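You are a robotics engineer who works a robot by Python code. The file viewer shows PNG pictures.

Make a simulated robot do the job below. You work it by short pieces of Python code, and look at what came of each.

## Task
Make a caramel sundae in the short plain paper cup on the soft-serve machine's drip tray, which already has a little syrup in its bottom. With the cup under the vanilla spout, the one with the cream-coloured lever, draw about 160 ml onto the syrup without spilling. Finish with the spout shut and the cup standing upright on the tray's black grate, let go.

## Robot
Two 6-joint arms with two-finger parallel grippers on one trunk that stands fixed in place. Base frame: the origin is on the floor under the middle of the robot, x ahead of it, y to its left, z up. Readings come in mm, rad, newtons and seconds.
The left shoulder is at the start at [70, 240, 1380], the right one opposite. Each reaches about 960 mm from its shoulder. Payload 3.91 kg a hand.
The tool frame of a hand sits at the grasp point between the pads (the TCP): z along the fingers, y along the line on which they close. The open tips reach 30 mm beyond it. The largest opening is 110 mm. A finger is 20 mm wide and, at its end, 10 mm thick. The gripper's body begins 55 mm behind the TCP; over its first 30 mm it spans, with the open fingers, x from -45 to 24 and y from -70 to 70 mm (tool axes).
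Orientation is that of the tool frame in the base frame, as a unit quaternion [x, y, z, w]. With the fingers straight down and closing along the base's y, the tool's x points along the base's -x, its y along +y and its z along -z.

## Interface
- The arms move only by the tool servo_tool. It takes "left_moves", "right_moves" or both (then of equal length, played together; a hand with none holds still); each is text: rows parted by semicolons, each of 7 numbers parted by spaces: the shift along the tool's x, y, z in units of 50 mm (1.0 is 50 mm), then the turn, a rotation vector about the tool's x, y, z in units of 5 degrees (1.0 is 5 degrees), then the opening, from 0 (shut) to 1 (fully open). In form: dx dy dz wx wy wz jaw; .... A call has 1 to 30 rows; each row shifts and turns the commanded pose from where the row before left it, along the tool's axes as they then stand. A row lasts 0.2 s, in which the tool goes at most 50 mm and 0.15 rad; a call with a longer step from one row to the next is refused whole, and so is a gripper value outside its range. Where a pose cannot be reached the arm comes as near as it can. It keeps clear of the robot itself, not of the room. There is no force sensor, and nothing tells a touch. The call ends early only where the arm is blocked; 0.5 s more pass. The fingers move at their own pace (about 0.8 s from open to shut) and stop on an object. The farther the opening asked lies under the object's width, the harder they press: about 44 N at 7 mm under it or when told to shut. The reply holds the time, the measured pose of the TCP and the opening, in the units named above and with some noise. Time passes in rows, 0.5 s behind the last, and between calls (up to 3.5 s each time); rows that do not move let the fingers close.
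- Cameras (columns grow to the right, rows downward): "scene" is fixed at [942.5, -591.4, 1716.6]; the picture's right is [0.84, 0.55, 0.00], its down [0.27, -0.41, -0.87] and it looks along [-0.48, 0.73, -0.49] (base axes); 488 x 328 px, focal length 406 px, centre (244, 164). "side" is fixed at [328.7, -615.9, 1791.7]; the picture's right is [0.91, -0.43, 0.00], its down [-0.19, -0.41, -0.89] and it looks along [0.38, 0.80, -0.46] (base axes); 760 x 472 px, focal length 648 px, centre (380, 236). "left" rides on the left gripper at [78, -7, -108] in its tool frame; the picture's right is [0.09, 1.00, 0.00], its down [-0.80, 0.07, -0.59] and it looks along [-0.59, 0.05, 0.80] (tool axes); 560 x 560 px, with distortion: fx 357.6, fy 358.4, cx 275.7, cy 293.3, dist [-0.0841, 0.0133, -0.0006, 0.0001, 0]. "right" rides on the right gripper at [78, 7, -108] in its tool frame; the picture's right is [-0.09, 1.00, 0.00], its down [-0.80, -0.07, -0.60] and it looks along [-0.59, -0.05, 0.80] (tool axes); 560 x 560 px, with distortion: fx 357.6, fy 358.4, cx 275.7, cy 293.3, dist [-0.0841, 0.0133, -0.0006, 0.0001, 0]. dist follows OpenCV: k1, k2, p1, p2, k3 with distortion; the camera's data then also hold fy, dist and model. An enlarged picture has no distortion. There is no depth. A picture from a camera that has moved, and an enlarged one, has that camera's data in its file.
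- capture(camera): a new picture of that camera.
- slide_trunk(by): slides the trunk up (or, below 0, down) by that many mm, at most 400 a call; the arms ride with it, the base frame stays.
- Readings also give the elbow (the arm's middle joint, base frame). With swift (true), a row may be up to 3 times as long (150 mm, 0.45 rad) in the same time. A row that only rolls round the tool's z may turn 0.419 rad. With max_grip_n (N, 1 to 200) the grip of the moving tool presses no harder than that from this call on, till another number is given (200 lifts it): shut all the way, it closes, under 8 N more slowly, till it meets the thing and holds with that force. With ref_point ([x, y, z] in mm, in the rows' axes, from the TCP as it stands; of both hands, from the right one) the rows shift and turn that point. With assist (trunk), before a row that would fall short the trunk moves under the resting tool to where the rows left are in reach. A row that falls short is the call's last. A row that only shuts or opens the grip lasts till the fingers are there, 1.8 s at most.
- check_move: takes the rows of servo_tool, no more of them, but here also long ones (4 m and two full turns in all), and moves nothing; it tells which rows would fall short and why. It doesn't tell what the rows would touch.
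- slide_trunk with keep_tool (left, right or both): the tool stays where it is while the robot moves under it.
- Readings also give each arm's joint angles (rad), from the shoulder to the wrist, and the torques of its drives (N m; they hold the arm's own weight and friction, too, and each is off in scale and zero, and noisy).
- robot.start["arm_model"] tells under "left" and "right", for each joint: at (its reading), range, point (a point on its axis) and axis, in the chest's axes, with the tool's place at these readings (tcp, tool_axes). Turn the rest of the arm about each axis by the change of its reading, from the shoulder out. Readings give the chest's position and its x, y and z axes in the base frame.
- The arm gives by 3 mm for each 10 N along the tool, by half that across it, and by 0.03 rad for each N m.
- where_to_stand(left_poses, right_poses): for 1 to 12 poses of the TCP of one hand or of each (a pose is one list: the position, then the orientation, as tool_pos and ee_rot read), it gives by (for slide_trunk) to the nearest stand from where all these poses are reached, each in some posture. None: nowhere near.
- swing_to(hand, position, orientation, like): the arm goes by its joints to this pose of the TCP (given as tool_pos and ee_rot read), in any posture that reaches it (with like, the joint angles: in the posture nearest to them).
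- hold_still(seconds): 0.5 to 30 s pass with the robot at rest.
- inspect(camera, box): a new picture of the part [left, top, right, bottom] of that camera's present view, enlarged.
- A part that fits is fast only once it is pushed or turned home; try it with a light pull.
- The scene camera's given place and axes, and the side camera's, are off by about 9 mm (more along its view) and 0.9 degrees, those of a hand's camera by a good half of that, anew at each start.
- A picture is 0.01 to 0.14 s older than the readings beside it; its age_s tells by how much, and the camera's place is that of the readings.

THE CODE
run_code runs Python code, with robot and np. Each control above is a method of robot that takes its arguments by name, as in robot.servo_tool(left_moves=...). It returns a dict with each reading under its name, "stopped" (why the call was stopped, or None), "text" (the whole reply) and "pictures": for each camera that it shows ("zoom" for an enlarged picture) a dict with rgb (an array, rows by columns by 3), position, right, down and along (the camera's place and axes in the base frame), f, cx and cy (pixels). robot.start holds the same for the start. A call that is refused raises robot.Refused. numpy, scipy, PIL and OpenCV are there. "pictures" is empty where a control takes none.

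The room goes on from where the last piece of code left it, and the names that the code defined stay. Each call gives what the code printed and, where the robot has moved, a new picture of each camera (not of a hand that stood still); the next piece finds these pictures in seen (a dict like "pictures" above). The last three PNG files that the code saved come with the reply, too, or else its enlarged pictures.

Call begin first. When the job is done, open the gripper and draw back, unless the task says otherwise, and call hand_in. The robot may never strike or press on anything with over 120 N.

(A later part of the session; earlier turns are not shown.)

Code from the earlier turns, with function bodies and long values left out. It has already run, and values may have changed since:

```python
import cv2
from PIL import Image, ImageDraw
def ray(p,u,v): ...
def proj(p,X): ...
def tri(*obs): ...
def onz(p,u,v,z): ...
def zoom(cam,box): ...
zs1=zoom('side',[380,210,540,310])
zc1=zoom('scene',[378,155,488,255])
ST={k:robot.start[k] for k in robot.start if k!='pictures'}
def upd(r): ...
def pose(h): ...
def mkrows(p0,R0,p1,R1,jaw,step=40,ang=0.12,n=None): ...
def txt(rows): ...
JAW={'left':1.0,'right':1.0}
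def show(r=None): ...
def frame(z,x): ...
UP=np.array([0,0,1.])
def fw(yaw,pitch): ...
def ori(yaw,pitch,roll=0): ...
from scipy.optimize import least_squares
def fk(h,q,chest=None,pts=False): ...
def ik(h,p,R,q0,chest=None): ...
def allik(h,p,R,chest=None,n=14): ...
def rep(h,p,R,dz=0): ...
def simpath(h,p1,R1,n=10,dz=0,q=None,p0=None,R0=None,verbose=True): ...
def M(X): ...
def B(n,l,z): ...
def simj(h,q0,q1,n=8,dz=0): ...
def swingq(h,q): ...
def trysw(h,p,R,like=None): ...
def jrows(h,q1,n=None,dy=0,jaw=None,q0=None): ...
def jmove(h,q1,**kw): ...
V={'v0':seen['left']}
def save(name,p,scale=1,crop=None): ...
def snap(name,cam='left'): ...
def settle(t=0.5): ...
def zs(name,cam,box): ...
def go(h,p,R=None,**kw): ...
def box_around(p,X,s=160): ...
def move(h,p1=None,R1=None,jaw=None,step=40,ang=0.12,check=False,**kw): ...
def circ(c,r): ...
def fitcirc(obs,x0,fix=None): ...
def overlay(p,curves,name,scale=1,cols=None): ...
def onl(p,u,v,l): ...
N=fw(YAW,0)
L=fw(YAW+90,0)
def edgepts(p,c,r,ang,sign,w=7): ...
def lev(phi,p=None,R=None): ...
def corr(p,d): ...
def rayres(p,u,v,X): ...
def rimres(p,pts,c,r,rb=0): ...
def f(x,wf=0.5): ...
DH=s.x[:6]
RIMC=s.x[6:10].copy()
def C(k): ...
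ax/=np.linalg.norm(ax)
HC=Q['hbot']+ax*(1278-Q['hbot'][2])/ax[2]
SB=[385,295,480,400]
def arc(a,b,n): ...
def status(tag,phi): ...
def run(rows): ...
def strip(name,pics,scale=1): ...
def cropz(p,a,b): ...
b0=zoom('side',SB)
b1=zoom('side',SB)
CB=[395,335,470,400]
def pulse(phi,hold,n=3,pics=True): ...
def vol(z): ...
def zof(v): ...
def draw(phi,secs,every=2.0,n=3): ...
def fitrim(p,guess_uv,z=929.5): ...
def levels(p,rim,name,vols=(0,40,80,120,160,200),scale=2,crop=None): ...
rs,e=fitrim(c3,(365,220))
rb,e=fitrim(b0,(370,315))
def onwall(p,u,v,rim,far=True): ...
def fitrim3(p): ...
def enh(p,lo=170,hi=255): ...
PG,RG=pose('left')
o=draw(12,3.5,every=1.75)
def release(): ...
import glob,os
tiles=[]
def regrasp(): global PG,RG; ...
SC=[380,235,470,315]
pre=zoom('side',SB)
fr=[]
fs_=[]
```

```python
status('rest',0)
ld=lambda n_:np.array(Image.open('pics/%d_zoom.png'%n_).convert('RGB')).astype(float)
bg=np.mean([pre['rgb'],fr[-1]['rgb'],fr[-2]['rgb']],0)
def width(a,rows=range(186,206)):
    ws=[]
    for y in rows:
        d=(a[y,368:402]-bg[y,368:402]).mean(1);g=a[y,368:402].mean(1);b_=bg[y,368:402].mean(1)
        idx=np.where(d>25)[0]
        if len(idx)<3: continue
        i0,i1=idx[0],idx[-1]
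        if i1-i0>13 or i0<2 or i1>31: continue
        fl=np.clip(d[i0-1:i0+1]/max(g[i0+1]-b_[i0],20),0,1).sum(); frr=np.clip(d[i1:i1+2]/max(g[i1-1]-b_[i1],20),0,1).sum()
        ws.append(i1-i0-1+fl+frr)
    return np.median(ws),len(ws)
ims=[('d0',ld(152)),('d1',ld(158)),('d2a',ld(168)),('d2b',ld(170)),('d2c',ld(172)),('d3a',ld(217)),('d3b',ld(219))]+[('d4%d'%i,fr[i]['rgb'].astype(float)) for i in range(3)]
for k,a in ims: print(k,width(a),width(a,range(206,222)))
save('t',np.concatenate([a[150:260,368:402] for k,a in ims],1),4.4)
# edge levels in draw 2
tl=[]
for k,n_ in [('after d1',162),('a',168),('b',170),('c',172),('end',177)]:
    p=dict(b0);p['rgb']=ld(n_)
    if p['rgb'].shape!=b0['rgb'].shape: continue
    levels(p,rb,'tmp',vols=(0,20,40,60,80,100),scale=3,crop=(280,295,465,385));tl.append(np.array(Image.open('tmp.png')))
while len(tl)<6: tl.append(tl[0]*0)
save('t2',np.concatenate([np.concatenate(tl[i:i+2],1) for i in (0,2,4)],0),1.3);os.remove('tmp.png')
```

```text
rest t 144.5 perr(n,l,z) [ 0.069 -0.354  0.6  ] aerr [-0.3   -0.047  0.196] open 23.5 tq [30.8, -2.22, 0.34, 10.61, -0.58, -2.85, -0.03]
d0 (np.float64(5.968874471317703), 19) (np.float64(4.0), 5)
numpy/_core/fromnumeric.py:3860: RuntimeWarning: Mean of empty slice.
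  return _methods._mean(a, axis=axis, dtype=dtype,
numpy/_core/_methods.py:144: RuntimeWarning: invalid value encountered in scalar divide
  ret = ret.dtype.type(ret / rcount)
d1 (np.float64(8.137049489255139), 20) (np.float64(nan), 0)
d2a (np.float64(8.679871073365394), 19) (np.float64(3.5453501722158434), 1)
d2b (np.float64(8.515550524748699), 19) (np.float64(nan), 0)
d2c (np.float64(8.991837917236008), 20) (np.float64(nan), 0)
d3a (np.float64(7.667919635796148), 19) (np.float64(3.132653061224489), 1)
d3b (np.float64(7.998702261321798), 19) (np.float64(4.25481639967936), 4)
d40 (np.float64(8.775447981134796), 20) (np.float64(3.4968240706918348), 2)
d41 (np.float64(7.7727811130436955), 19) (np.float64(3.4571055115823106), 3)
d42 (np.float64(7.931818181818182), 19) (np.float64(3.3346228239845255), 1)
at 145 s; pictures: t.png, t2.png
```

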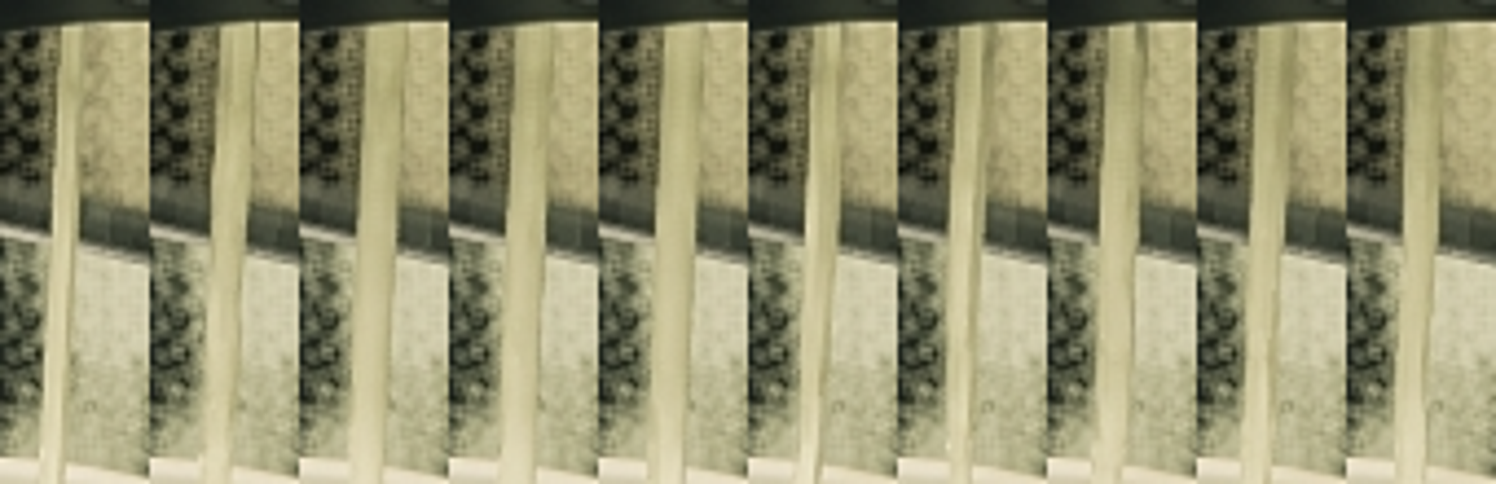

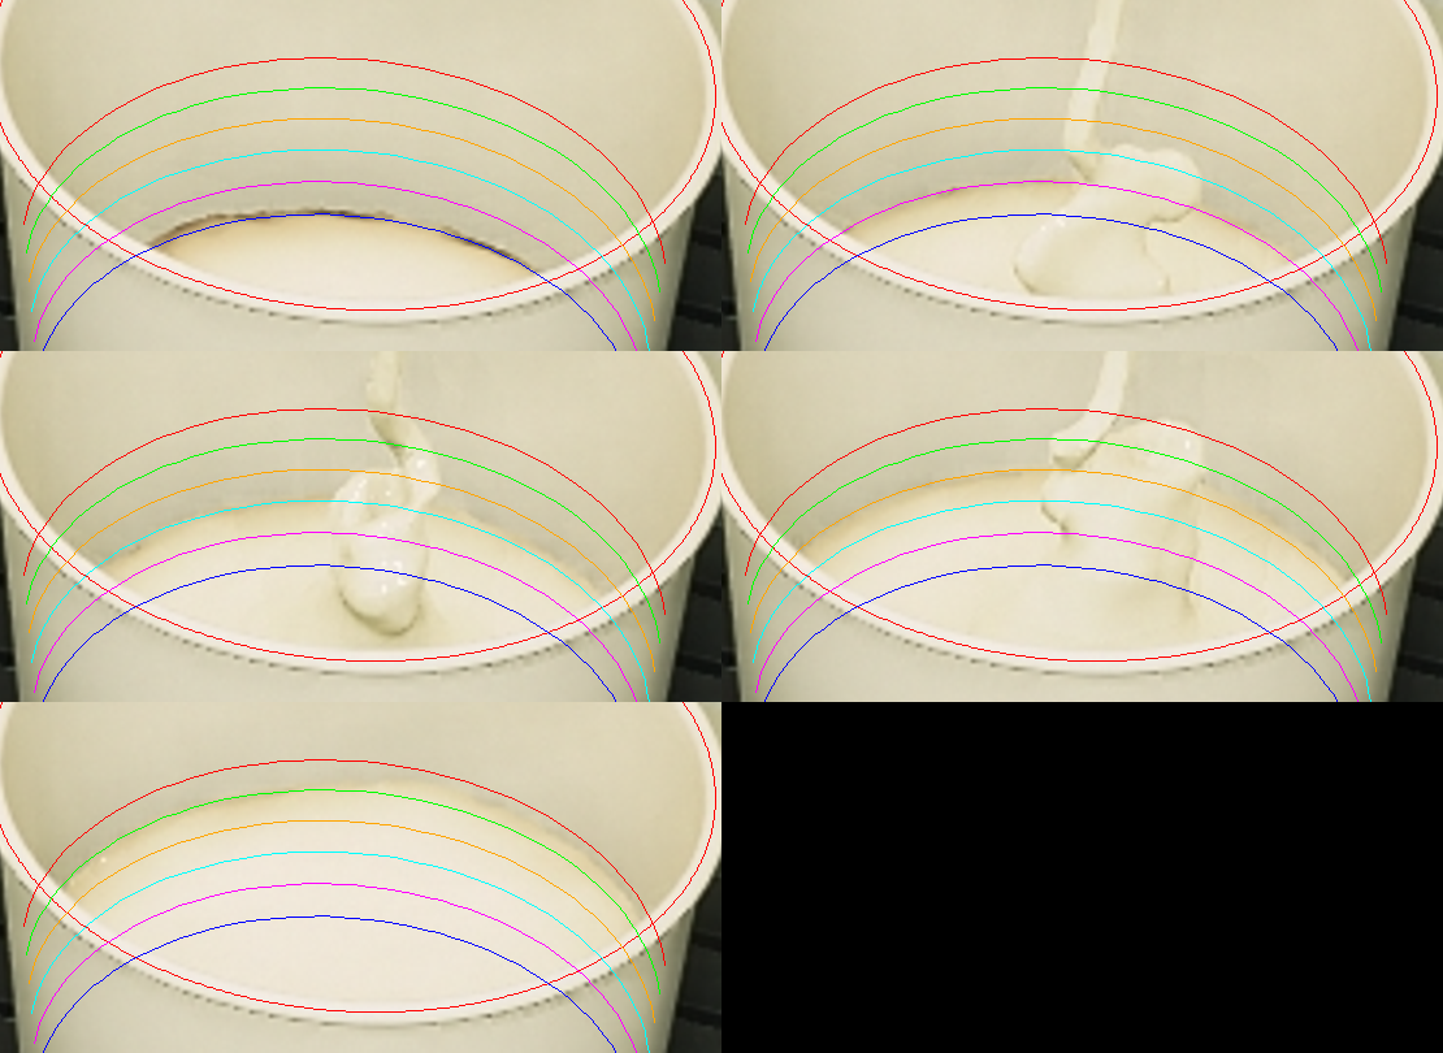

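```python
V['z20']=release()
go('left',[725,255,1070.],ori(27,15))
p=snap('v21');zs('z21','left',box_around(p,RIMC[:3]-[0,0,25],300))
go('left',[800,265,990.],ori(33,42))
p=snap('v22');zs('z22','left',box_around(p,RIMC[:3]-[0,0,20],190));zs('z22w','left',[90,10,410,330])
save('a',np.concatenate([V['z21']['rgb'],V['z22']['rgb']],1),1.3);save('b',np.concatenate([V['z22w']['rgb'],V['z20']['rgb']],1),1.3)
```

```text
settled [ 750.8  224.2 1289. ] err [-1.384 -1.331 -2.585] [ 0.104 -0.236 -0.102] q [ 0.639 -0.192  0.     1.822  2.67   1.115  0.096] elb [325.6, 162.0, 1066.7]
settled [ 724.8  254.1 1203.8] err [-0.2  4.1  3.8] [-0.144 -0.017 -0.14 ] q [ 0.456 -0.136  0.     1.857  2.653  0.997  0.246] elb [269.4, 184.2, 1021.9]
settled [ 725.7  251.8 1066.2] err [ 0.7 -3.2 -3.8] [ 0.169  0.004 -0.038] q [ 0.321 -0.175  0.     1.634  2.309  0.784  0.623] elb [217.1, 169.3, 999.8]
settled [799.3 264.3 988.4] err [-0.7 -0.7 -1.6] [0.15  0.156 0.276] q [ 0.62  -0.091  0.     1.178  2.564  1.114  0.679] elb [323.5, 203.6, 1055.2]
at 155 s; pictures: scene, left, side, a.png, b.png
```

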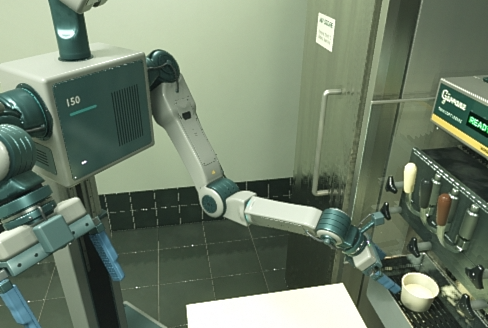

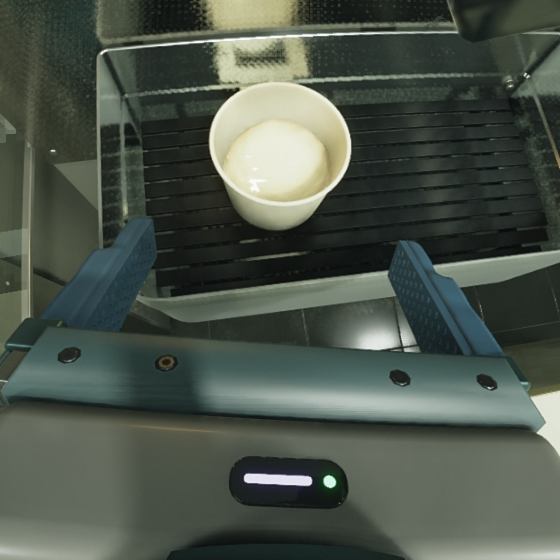

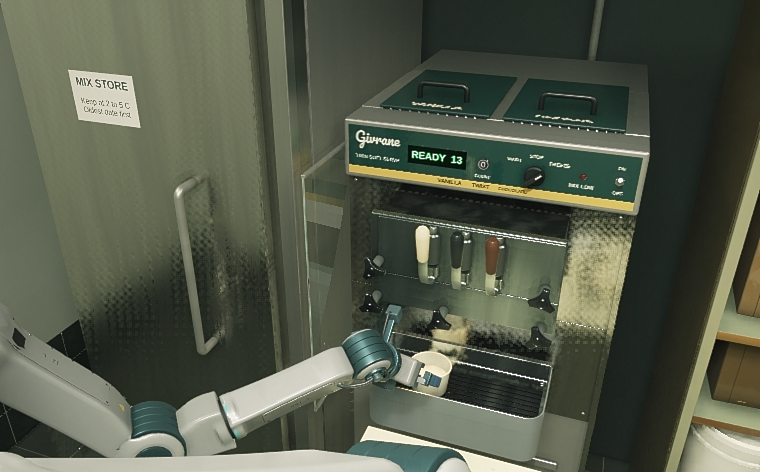

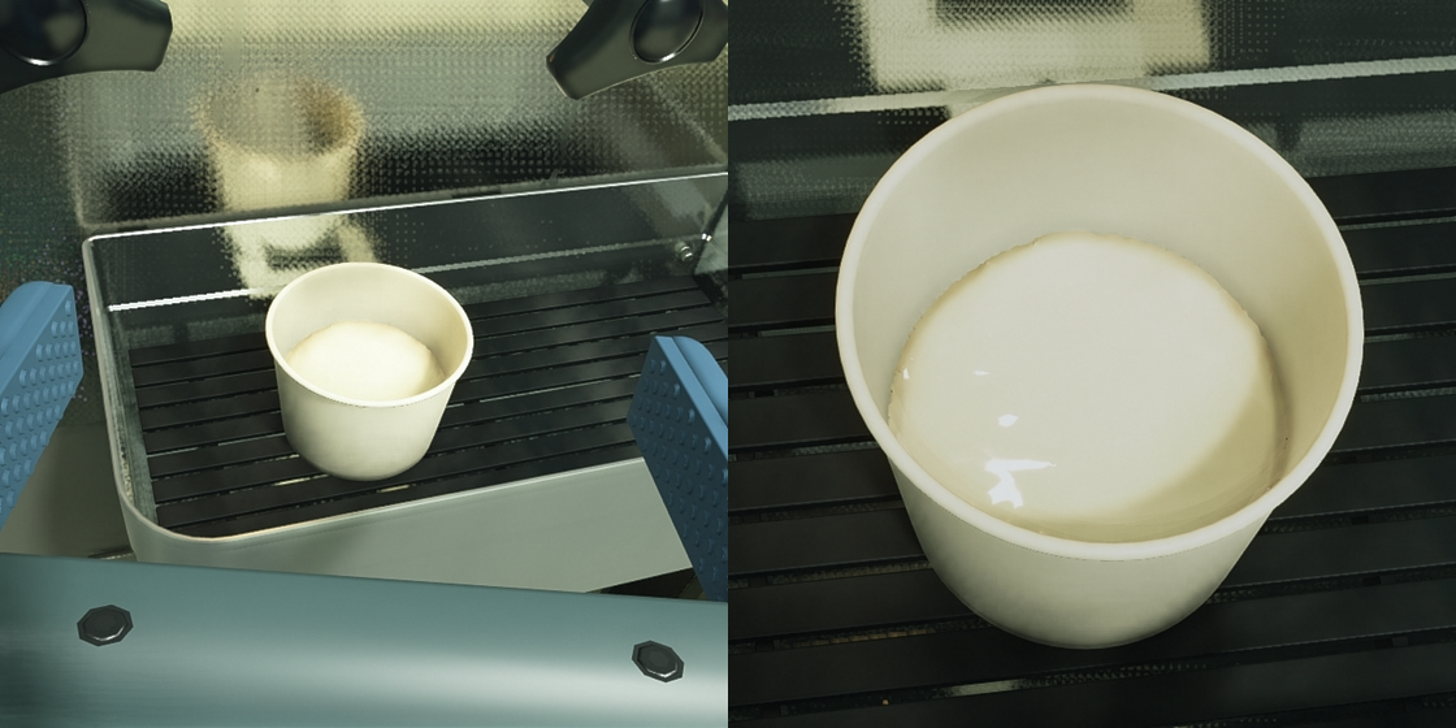

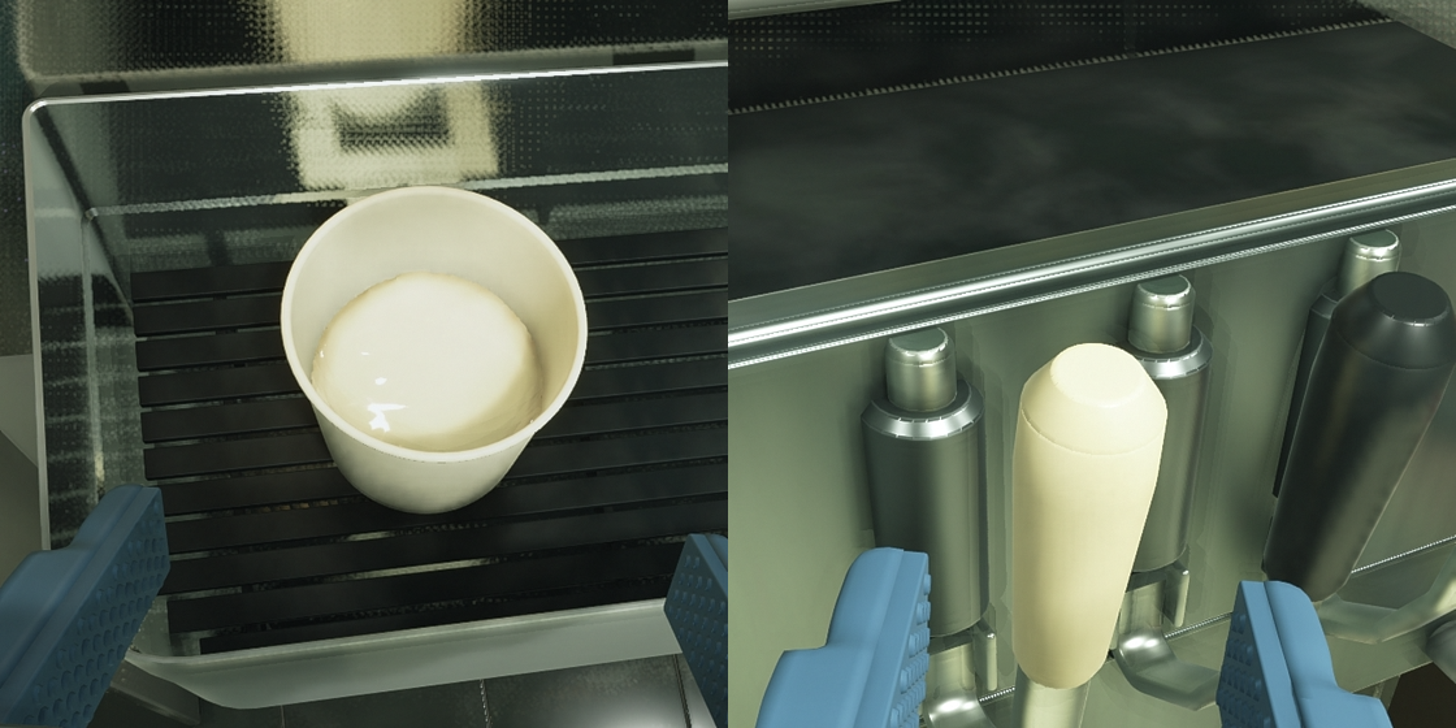

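```python
def nzline(obs):
    A_=[];b_=[]
    for p,u,v in obs:
        o_,d=ray(p,u,v);o2=np.array([o_@N,o_[2]]);d2=np.array([d@N,d[2]]);nn=np.array([-d2[1],d2[0]]);nn/=np.linalg.norm(nn);A_.append(nn);b_.append(nn@o2)
    x=np.linalg.lstsq(np.array(A_),np.array(b_),rcond=None)[0];return x,np.array(A_)@x-b_
print('front rim',nzline([(C('z21'),231,408),(C('z21'),461,358),(C('z22w'),231,498),(C('z22w'),461,467),(C('z3b'),377,135),(C('z3b'),349,350),(C('z4b'),305,140)]))
print('back rim',nzline([(C('z21'),231,169),(C('z21'),461,141),(C('z22w'),231,64),(C('z22w'),461,53)]))
print('head lower front edge',nzline([(C('v8'),250,98),(C('v2'),260,124),(C('z3a'),185,350),(C('z4a'),127,250)]))
print(M(RIMC[:3]))
def clear(p,R):
    pts=dict(tipL=[-10,-60,30],tipR=[-10,60,30],bodyL=[-45,-70,-55],bodyR=[-45,70,-55],body2L=[-45,-70,-85],body2R=[-45,70,-85],bodytopL=[24,-70,-55],bodytopR=[24,70,-55],cam=[78,-7,-108],camtop=[105,-7,-125],wrist=[0,0,-190])
    for k,v in pts.items(): print('  ',k,M(p+R.apply(v)).round())
for pit,zz,back in [(35,925,0),(45,922,8)]:
    R=ori(45.3,pit);p=np.array([RIMC[0],RIMC[1],zz])-R.apply([0,0,back]);print(pit,zz);clear(p,R)
    for dz in (0,-100,-200):
        q,e=ik('left',p,R,[0.7,-0.1,0,1.0,2.3,1.0,0.8],np.array(ST['chest position'])+[0,0,dz]);print(dz,q,round(e,1))
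```

```text
front rim (array([764.295, 930.078]), array([ 2.317,  0.227, -0.661, -1.168, -0.268,  0.367, -1.149]))
back rim (array([947.729, 922.316]), array([ 1.331, -1.238, -0.554,  0.461]))
head lower front edge (array([ 835.497, 1083.512]), array([ 0.134, -0.243,  1.287, -1.175]))
[ 855.695 -403.819  929.498]
35 925
   tipL [ 875. -344.  900.]
   tipR [ 875. -464.  900.]
   bodyL [ 785. -334.  920.]
   bodyR [ 785. -474.  920.]
   body2L [ 760. -334.  937.]
   body2R [ 760. -474.  937.]
   bodytopL [ 824. -334.  976.]
   bodytopR [ 824. -474.  976.]
   cam [ 812. -397. 1051.]
   camtop [ 814. -397. 1083.]
   wrist [ 700. -404. 1034.]
0 [ 1.069 -0.027  0.     0.104  2.042  0.705  1.504] 14.1
-100 [ 0.969 -0.036  0.     0.581  2.304  0.964  1.099] 0.0
-200 [ 0.991 -0.039  0.     0.815  2.405  1.147  0.893] 0.0
45 922
   tipL [ 864. -344.  899.]
   tipR [ 864. -464.  899.]
   bodyL [ 779. -334.  935.]
   bodyR [ 779. -474.  935.]
   body2L [ 758. -334.  956.]
   body2R [ 758. -474.  956.]
   bodytopL [ 828. -334.  984.]
   bodytopR [ 828. -474.  984.]
   cam [ 829. -397. 1059.]
   camtop [ 836. -397. 1090.]
   wrist [ 716. -404. 1062.]
0 [ 1.106 -0.015  0.     0.104  2.331  0.752  1.27 ] 12.2
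-100 [ 1.017 -0.021  0.     0.563  2.509  1.068  0.971] 0.0
-200 [ 1.052 -0.022  0.     0.773  2.567  1.27   0.822] 0.0
at 155 s; pictures: none, as the robot has not moved
```

```python
RN=ori(38,32)
rimfront=np.array([RIMC[0],RIMC[1],929.5])-fw(38,0)*44.7
PN=rimfront-RN.apply([0,0,30])
print(M(PN));clear(PN,RN)
q,e=ik('left',PN,RN,ST['left_joint angles']);print(q,e)
go('left',PN-fw(38,0)*35+[0,0,20],RN,jaw=0.0,step=20)
settle(1.0)
go('left',PN-fw(38,0)*15,RN,step=10)
p=snap('v23');print(M(pose('left')[0]))
zs('z23','left',[170,100,390,320]);zz=zoom('scene',[350,225,470,315])
```

```text
[ 786.122 -394.906  945.398]
   tipL [ 814. -338.  921.]
   tipR [ 798. -457.  921.]
   bodyL [ 725. -317.  936.]
   bodyR [ 707. -455.  936.]
   body2L [ 700. -313.  952.]
   body2R [ 682. -452.  952.]
   bodytopL [ 761. -321.  995.]
   bodytopR [ 744. -460.  995.]
   cam [ 737. -382. 1069.]
   camtop [ 737. -382. 1101.]
   wrist [ 626. -374. 1046.]
[ 0.696 -0.088  0.     0.845  2.244  0.86   1.057] 5.958048556927631e-13
settled [804.3 261.3 966.2] err [-1.773  1.848  0.802] [-0.166  0.045 -0.194] q [ 0.597 -0.127  0.     1.075  2.281  0.953  0.937] elb [317.1, 188.3, 1052.4]
settled [822.3 272.3 945.3] err [ 0.467  0.535 -0.098] [ 0.136  0.091 -0.004] q [ 0.651 -0.103  0.     0.93   2.251  0.89   1.021] elb [331.1, 199.6, 1065.9]
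[ 772.023 -392.886  945.6  ]
at 161 s; pictures: scene, left, side, 305_zoom.png, 306_zoom.png
```

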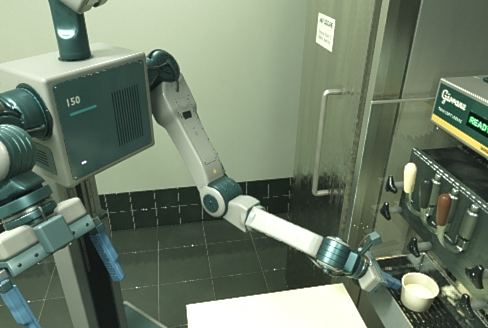

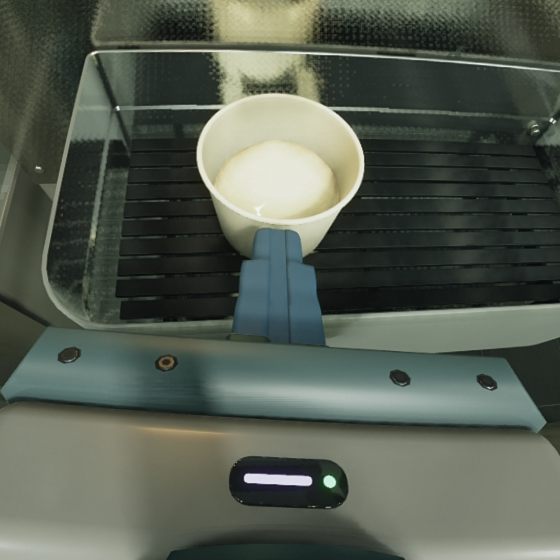

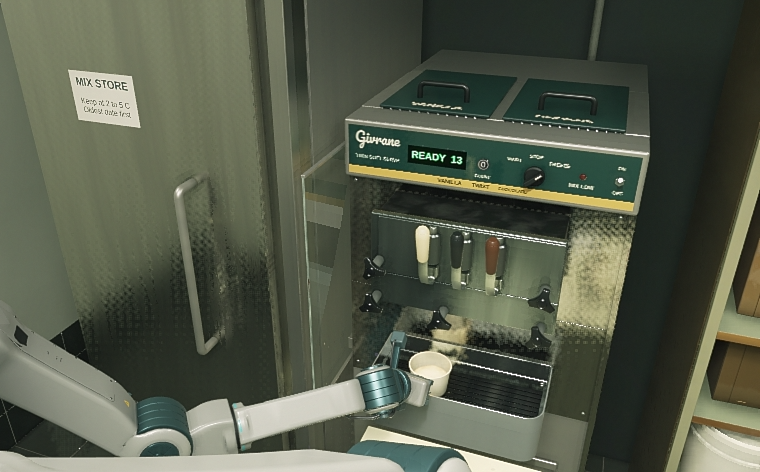

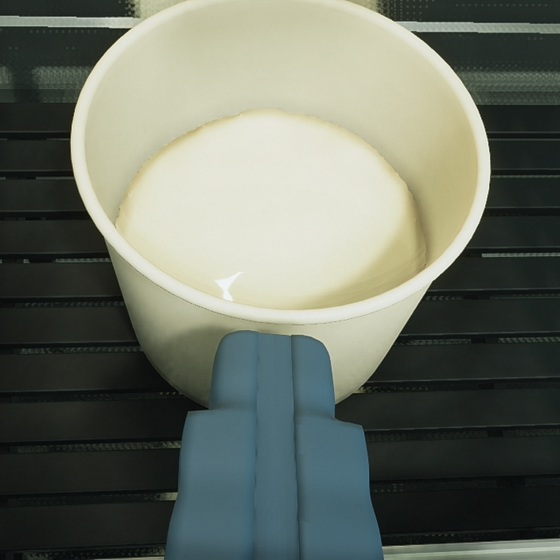

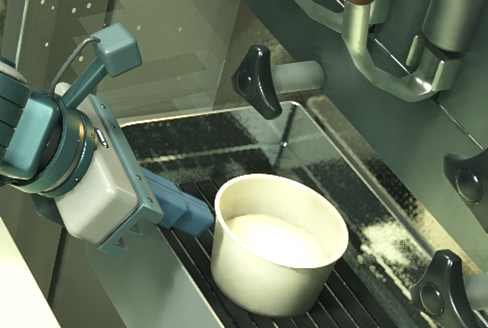

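```python
def cupnow():
    z=corr(zoom('left',[170,70,390,290]),DH)
    x=RIMC.copy()
    for w in (16,6,3):
        pts=edgepts(z,x[:3],44.8,np.r_[np.arange(-100,0,8),np.arange(80,180,8)],-1,w)
        s=least_squares(lambda y:rimres(z,pts,np.array([y[0],y[1],929.0]),43.17,1.5),x[:2],loss='soft_l1',f_scale=.2);x[:2]=s.x
    return z,x[:3]
z0_,c0=cupnow();print(M(c0))
d38=RN.inv().apply(fw(38,0))/50
adv=0;shots=[z0_]
for stp in (10,4,3,2,2):
    run([list(d38*stp/2)+[0,0,0,0]]*2);adv+=stp;settle()
    z_,c_=cupnow();shots.append(z_);print(adv,M(pose('left')[0]),'cup shift',M(c_-c0),ST['left_joint torques'])
    if np.linalg.norm(c_-c0)>2.5: break
run([list(-d38*8)+[0,0,0,0]]*2);settle(1.5)
z_,c_=cupnow();print('after',M(c_-c0))
save('a',np.concatenate([shots[0]['rgb'],shots[-1]['rgb'],z_['rgb']],1),0.9)
```

```text
[ 858.171 -403.31   929.498]
10 [ 782.19  -395.909  944.6  ] cup shift [-2.07  -0.761  0.   ] [24.77, -2.54, 0.17, 8.58, -0.62, -0.48, -0.05]
14 [ 785.374 -395.431  944.9  ] cup shift [-1.953  0.25   0.   ] [25.73, -1.88, 0.87, 8.17, -0.73, -0.54, 0.03]
17 [ 787.837 -397.777  945.9  ] cup shift [-1.757 -0.755  0.   ] [23.66, -1.69, 0.31, 7.37, -0.47, -0.44, -0.01]
19 [ 789.399 -396.654  944.2  ] cup shift [ 1.759 -1.273  0.   ] [25.11, -1.28, 0.43, 8.32, -0.58, -0.39, -0.05]
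21 [ 792.573 -398.014  945.   ] cup shift [ 2.816 -1.179  0.   ] [25.22, -1.98, 0.59, 7.89, -0.56, -0.56, -0.03]
after [ 2.374 -1.521  0.   ]
at 169 s; pictures: scene, left, side, a.png
```

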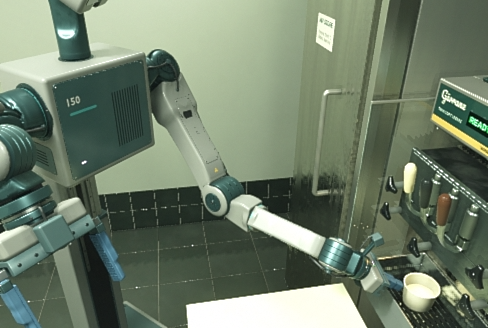

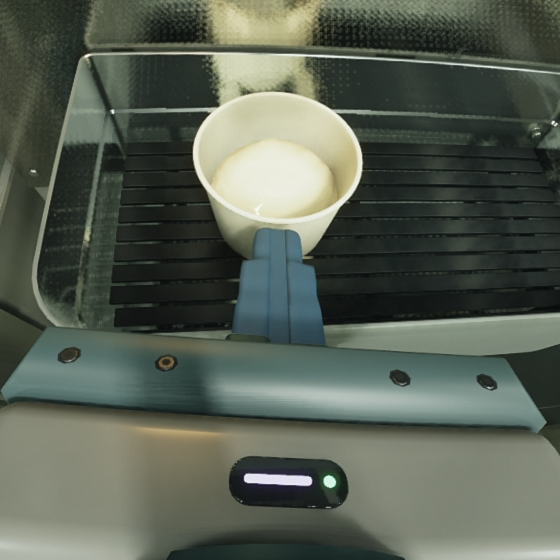

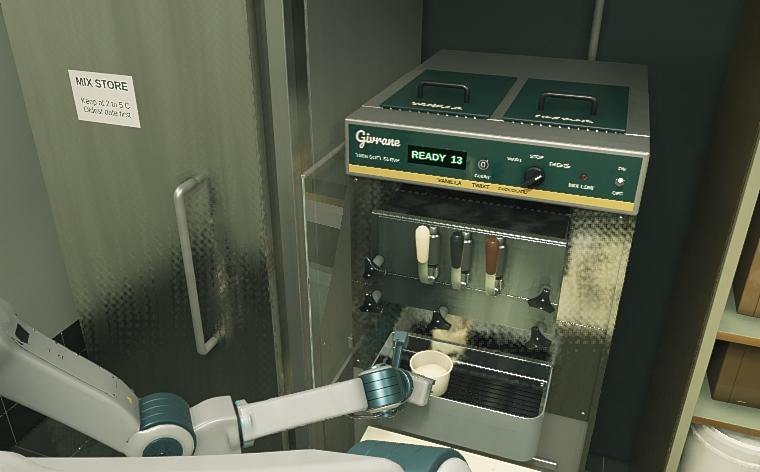

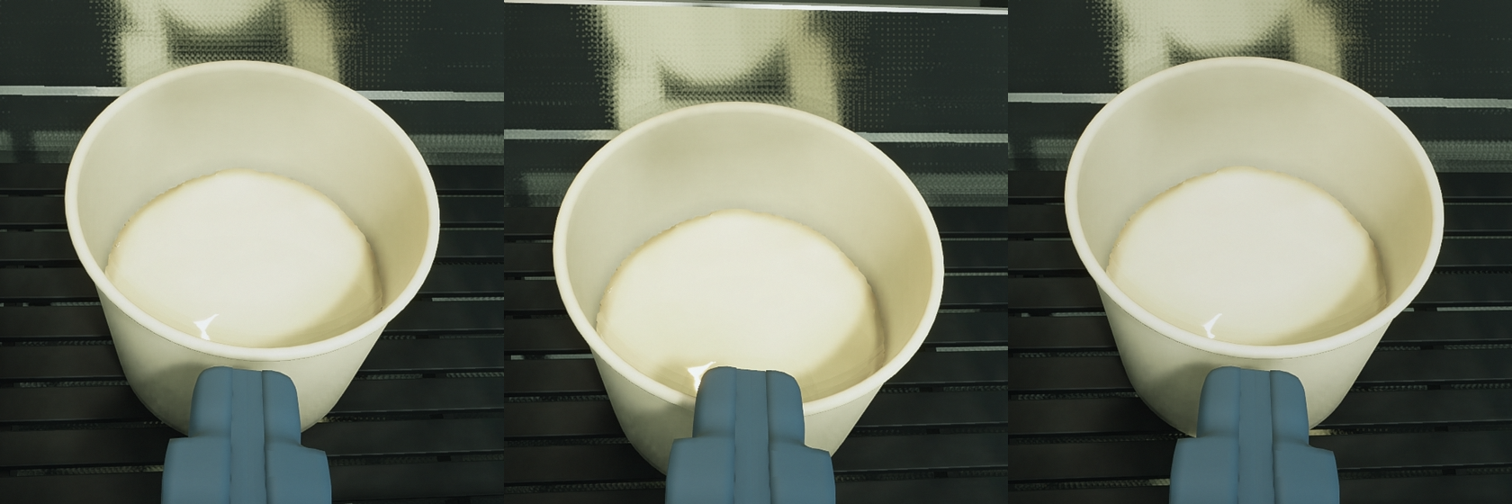

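```python
go('left',PN-fw(38,0)*45+[0,0,25],RN,step=15)
go('left',[800,265,990.],ori(33,42),jaw=1.0)
settle(1.0)
p=snap('v24')
def rectify(p,z,n0=770,n1=940,l0=-560,l1=-290,s=3):
    ll,nn=np.meshgrid(np.arange(l1,l0,-1/s),np.arange(n1,n0,-1/s))
    X=nn[...,None]*N+ll[...,None]*L+z*UP
    uv=proj(p,X.reshape(-1,3)).reshape(*nn.shape,2).astype(np.float32)
    return cv2.remap(np.array(p['rgb'],np.uint8),uv[...,0],uv[...,1],cv2.INTER_CUBIC)
gam=lambda a:(255*(a/255.)**0.6).astype(np.uint8)
save('a',np.concatenate([gam(rectify(C(k),869)) for k in('v9','v24')],1),0.9)
save('b',np.concatenate([gam(rectify(C(k),869,790,900,-470,-340,6)) for k in('z9','z14','z22')],1),0.64)
zs('z24','left',[110,150,290,330])
save('c',gam(np.array(V['z24']['rgb'])),1.6)
# height at which the stream ends
o_=b0['position'];sx=rb[:3]+1.7*N-3.3*L
for zz in (940,935,931,925,915,904): print(zz,proj(b0,[sx[0],sx[1],zz])[0])
```

```text
settled [795.9 253.4 970.3] err [-2.293  0.105 -0.098] [-0.443 -0.109 -0.077] q [ 0.572 -0.143  0.     1.126  2.279  0.97   0.922] elb [305.7, 182.3, 1045.9]
settled [801.1 266.1 989.4] err [ 1.1  1.1 -0.6] [ 0.457 -0.02   0.023] q [ 0.621 -0.089  0.     1.178  2.564  1.11   0.672] elb [323.4, 203.1, 1056.8]
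940 [378.286 294.753]
935 [377.891 303.355]
931 [377.576 310.216]
925 [377.105 320.472]
915 [376.325 337.474]
904 [375.472 356.046]
at 174 s; pictures: scene, left, side, a.png, b.png, c.png
```

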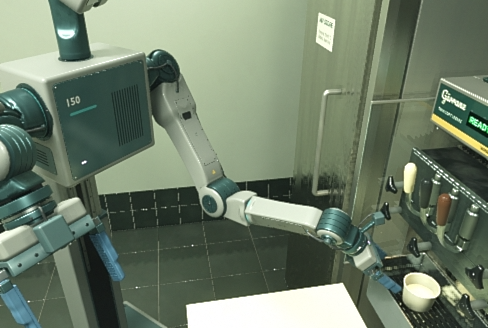

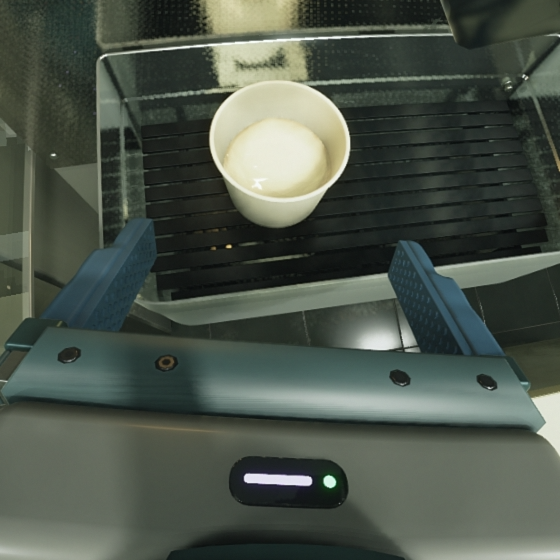

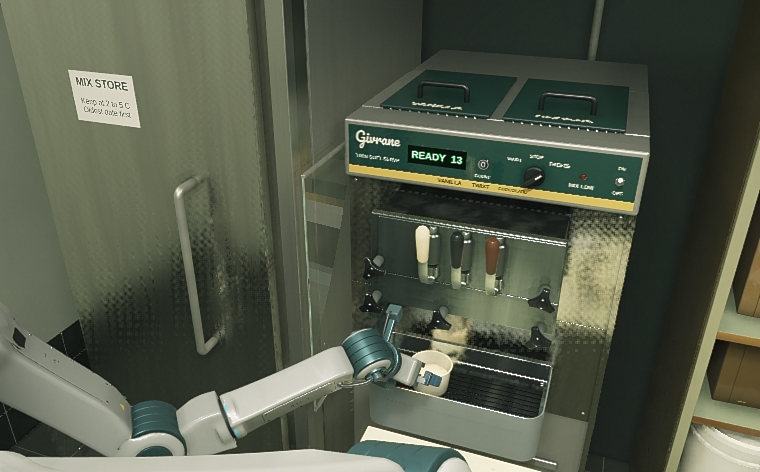

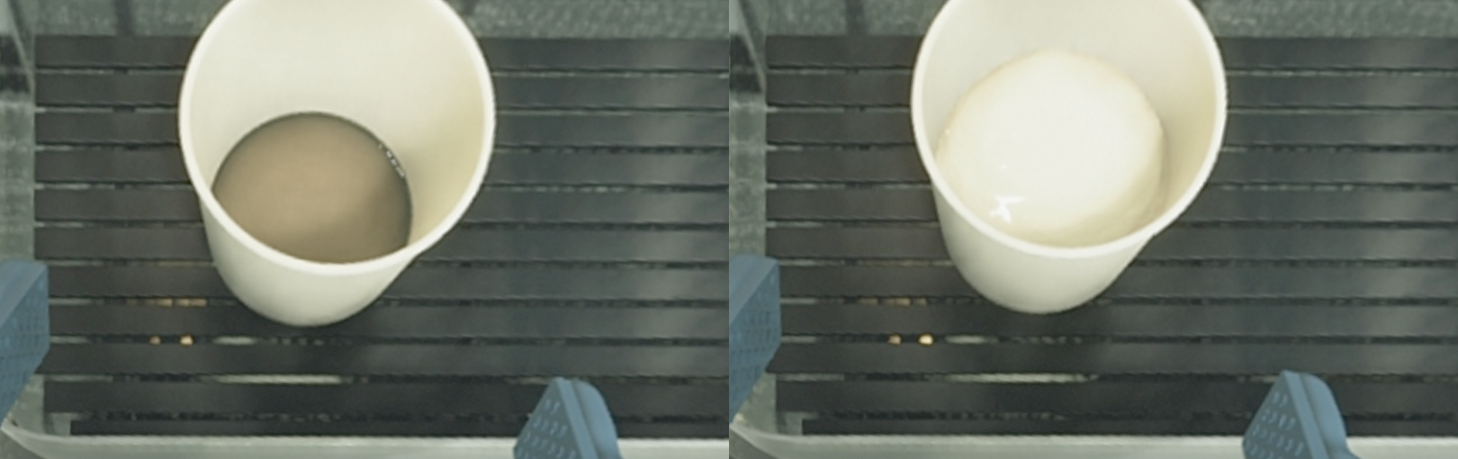

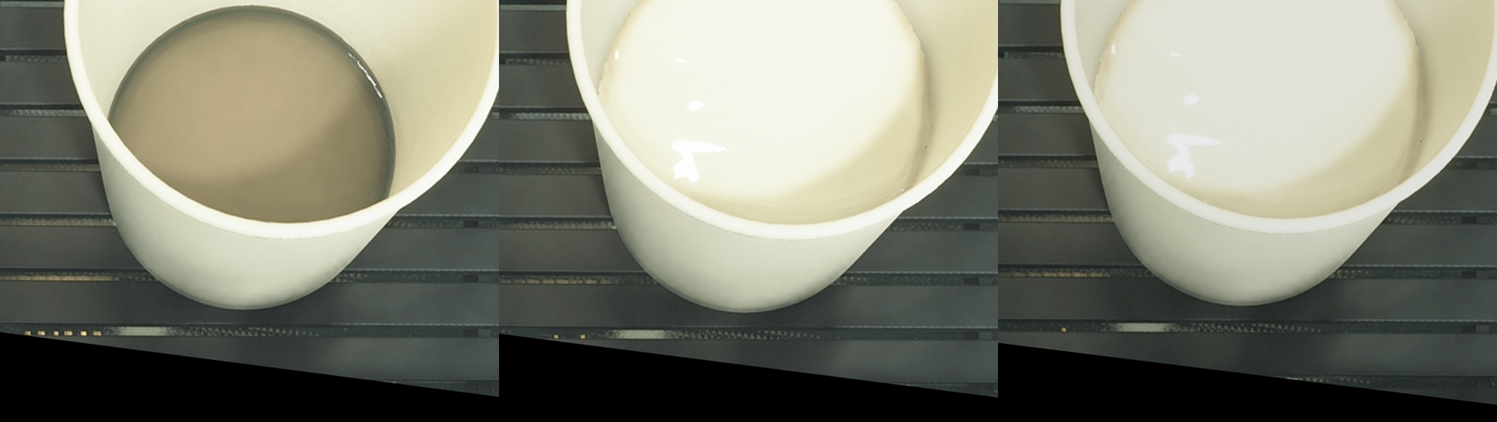

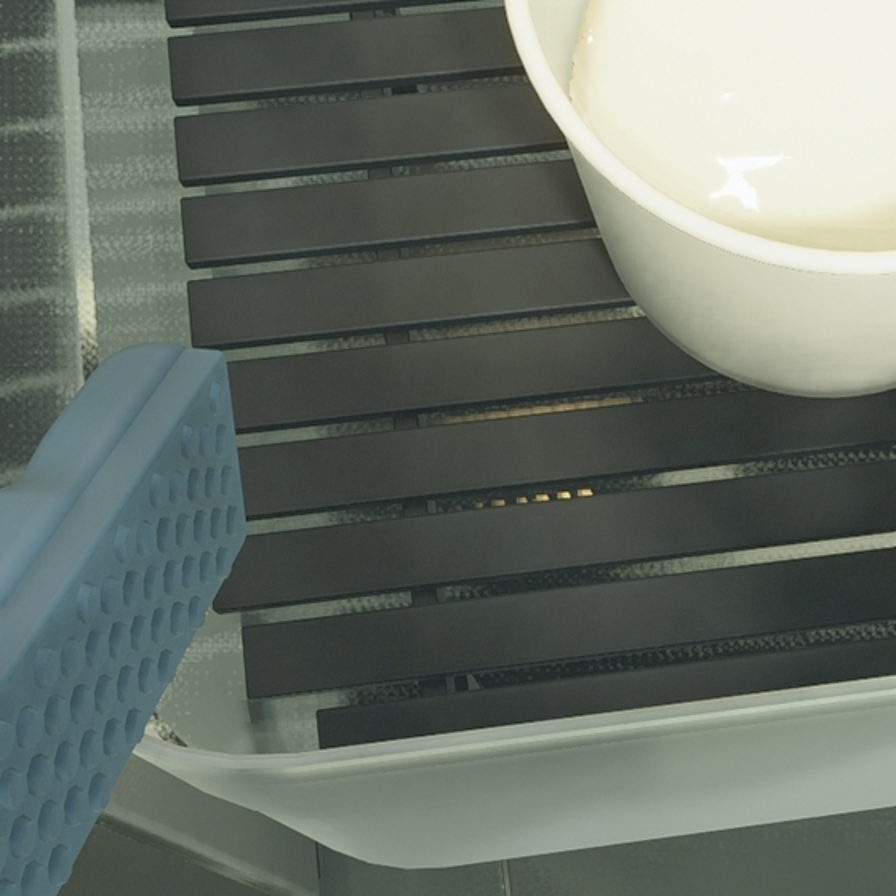

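```python
go('left',[725,255,1070.],ori(27,15))
go('left',[660,265,1150.],ori(22,5))
settle(3.0)
f1=zoom('side',[380,210,540,310]);f2=zoom('side',SB);f3=zoom('scene',[378,155,488,255])
print('lever picture difference from start',np.abs(f1['rgb'].astype(float)-zs1['rgb']).mean())
def topx(p):
    a=p['rgb'].astype(int)[:140,190:280];m=(a[...,0]>225)&(a[...,1]>220)&(a[...,2]>160);y,x=np.nonzero(m);return x.mean(),y.mean(),y.min()
print('cream handle start/now',topx(zc1),topx(f3))
rf,e=fitrim(zoom('side',CB),(370,212));print('rim now',rf,e,'shift',M(rf[:3]-rs[:3]))
save('a',np.concatenate([zc1['rgb'],f3['rgb']],1),1.4);save('b',f2);save('c',zoom('side',[330,100,660,240]))
show()
```

```text
settled [ 724.9  255.7 1073.1] err [-0.1  0.7  3.1] [-0.3   -0.109  0.024] q [ 0.326 -0.166  0.     1.648  2.334  0.798  0.609] elb [219.5, 169.1, 1002.7]
settled [ 659.5  262.9 1148.5] err [-0.5 -2.1 -1.5] [ 0.128  0.061 -0.134] q [ 0.201 -0.159  0.     1.958  2.48   0.731  0.393] elb [169.9, 175.4, 983.4]
lever picture difference from start 1.0862641242937854
cream handle start/now (np.float64(37.95333333333333), np.float64(68.34166666666667), np.int64(0)) (np.float64(38.01541666666667), np.float64(68.21291666666667), np.int64(0))
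rim now [889.179 323.657 929.5    43.278] 0.12382247130266932 shift [ 4.255 -0.875  0.   ]
left [ 659.4  262.9 1148.6] z [ 0.924  0.371 -0.087] x [0.082 0.03  0.996] open 109.9 q [ 0.201 -0.159  0.     1.958  2.48   0.731  0.393] elb [169.9, 175.4, 983.4]
right [ 543.1 -391.8 1323.4] z [ 0.5    0.004 -0.866] x [-0.866  0.001 -0.5  ] open 110.1 q [-0.222  2.475  0.     2.101 -1.243  0.499 -2.429] elb [158.9, -493.5, 1688.0]
t 181.2 chest [4.4, -0.9, 1376.1] stopped None
at 181 s; pictures: scene, left, side, a.png, b.png, c.png
```

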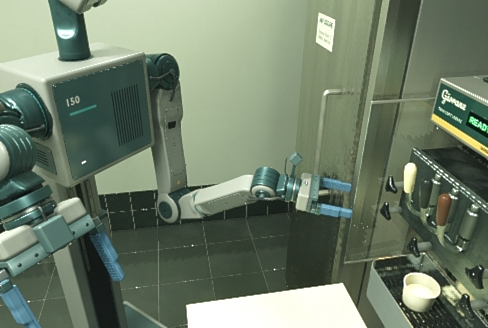

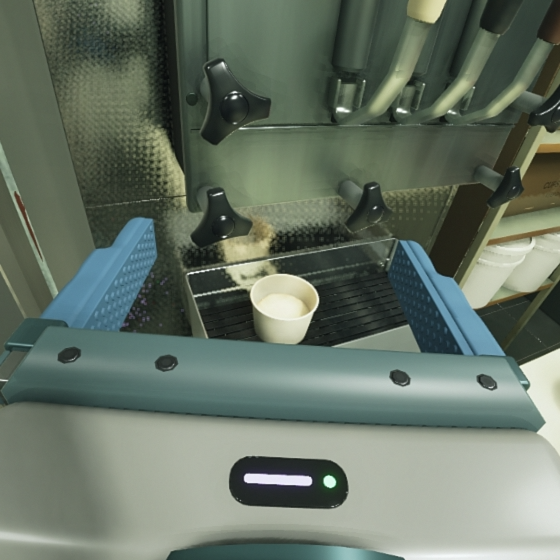

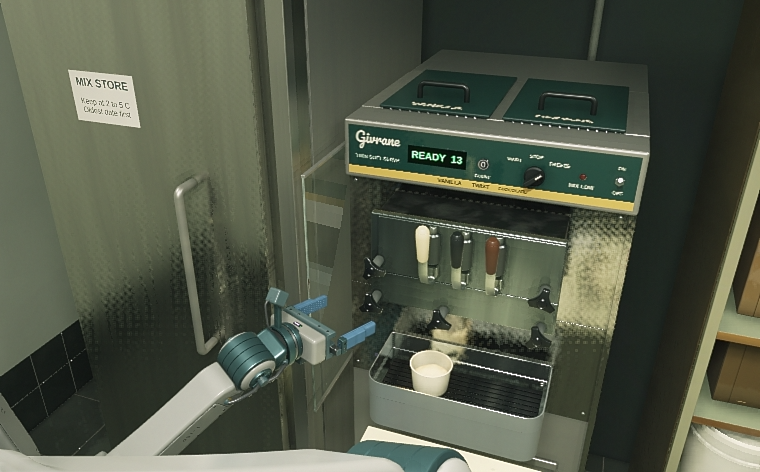

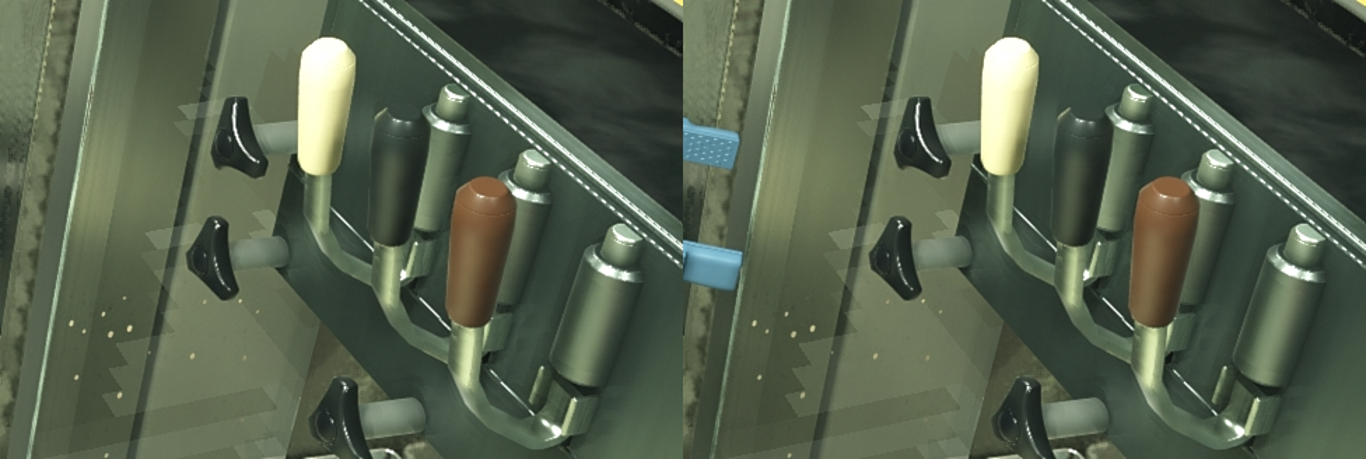

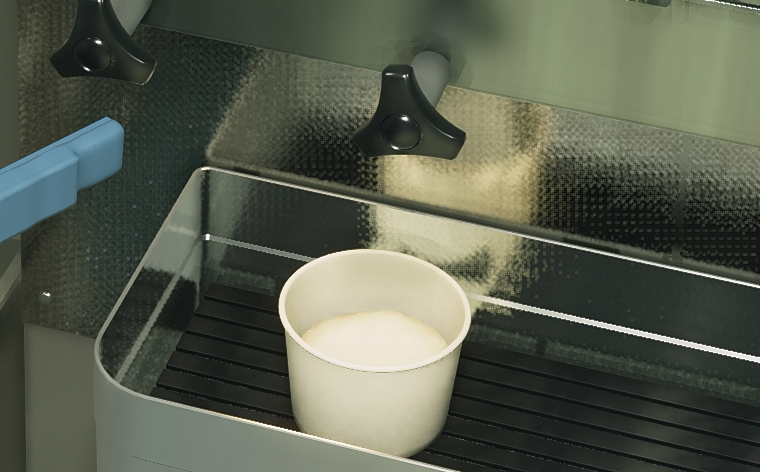

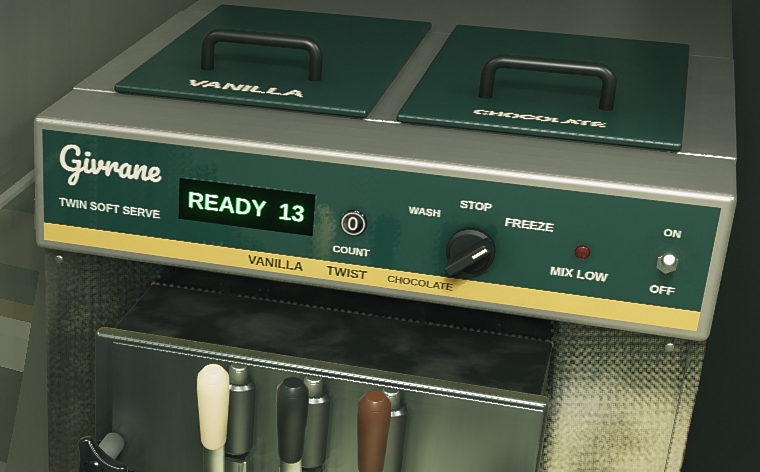

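Request:
hand_in()

```text
Handed in.
```

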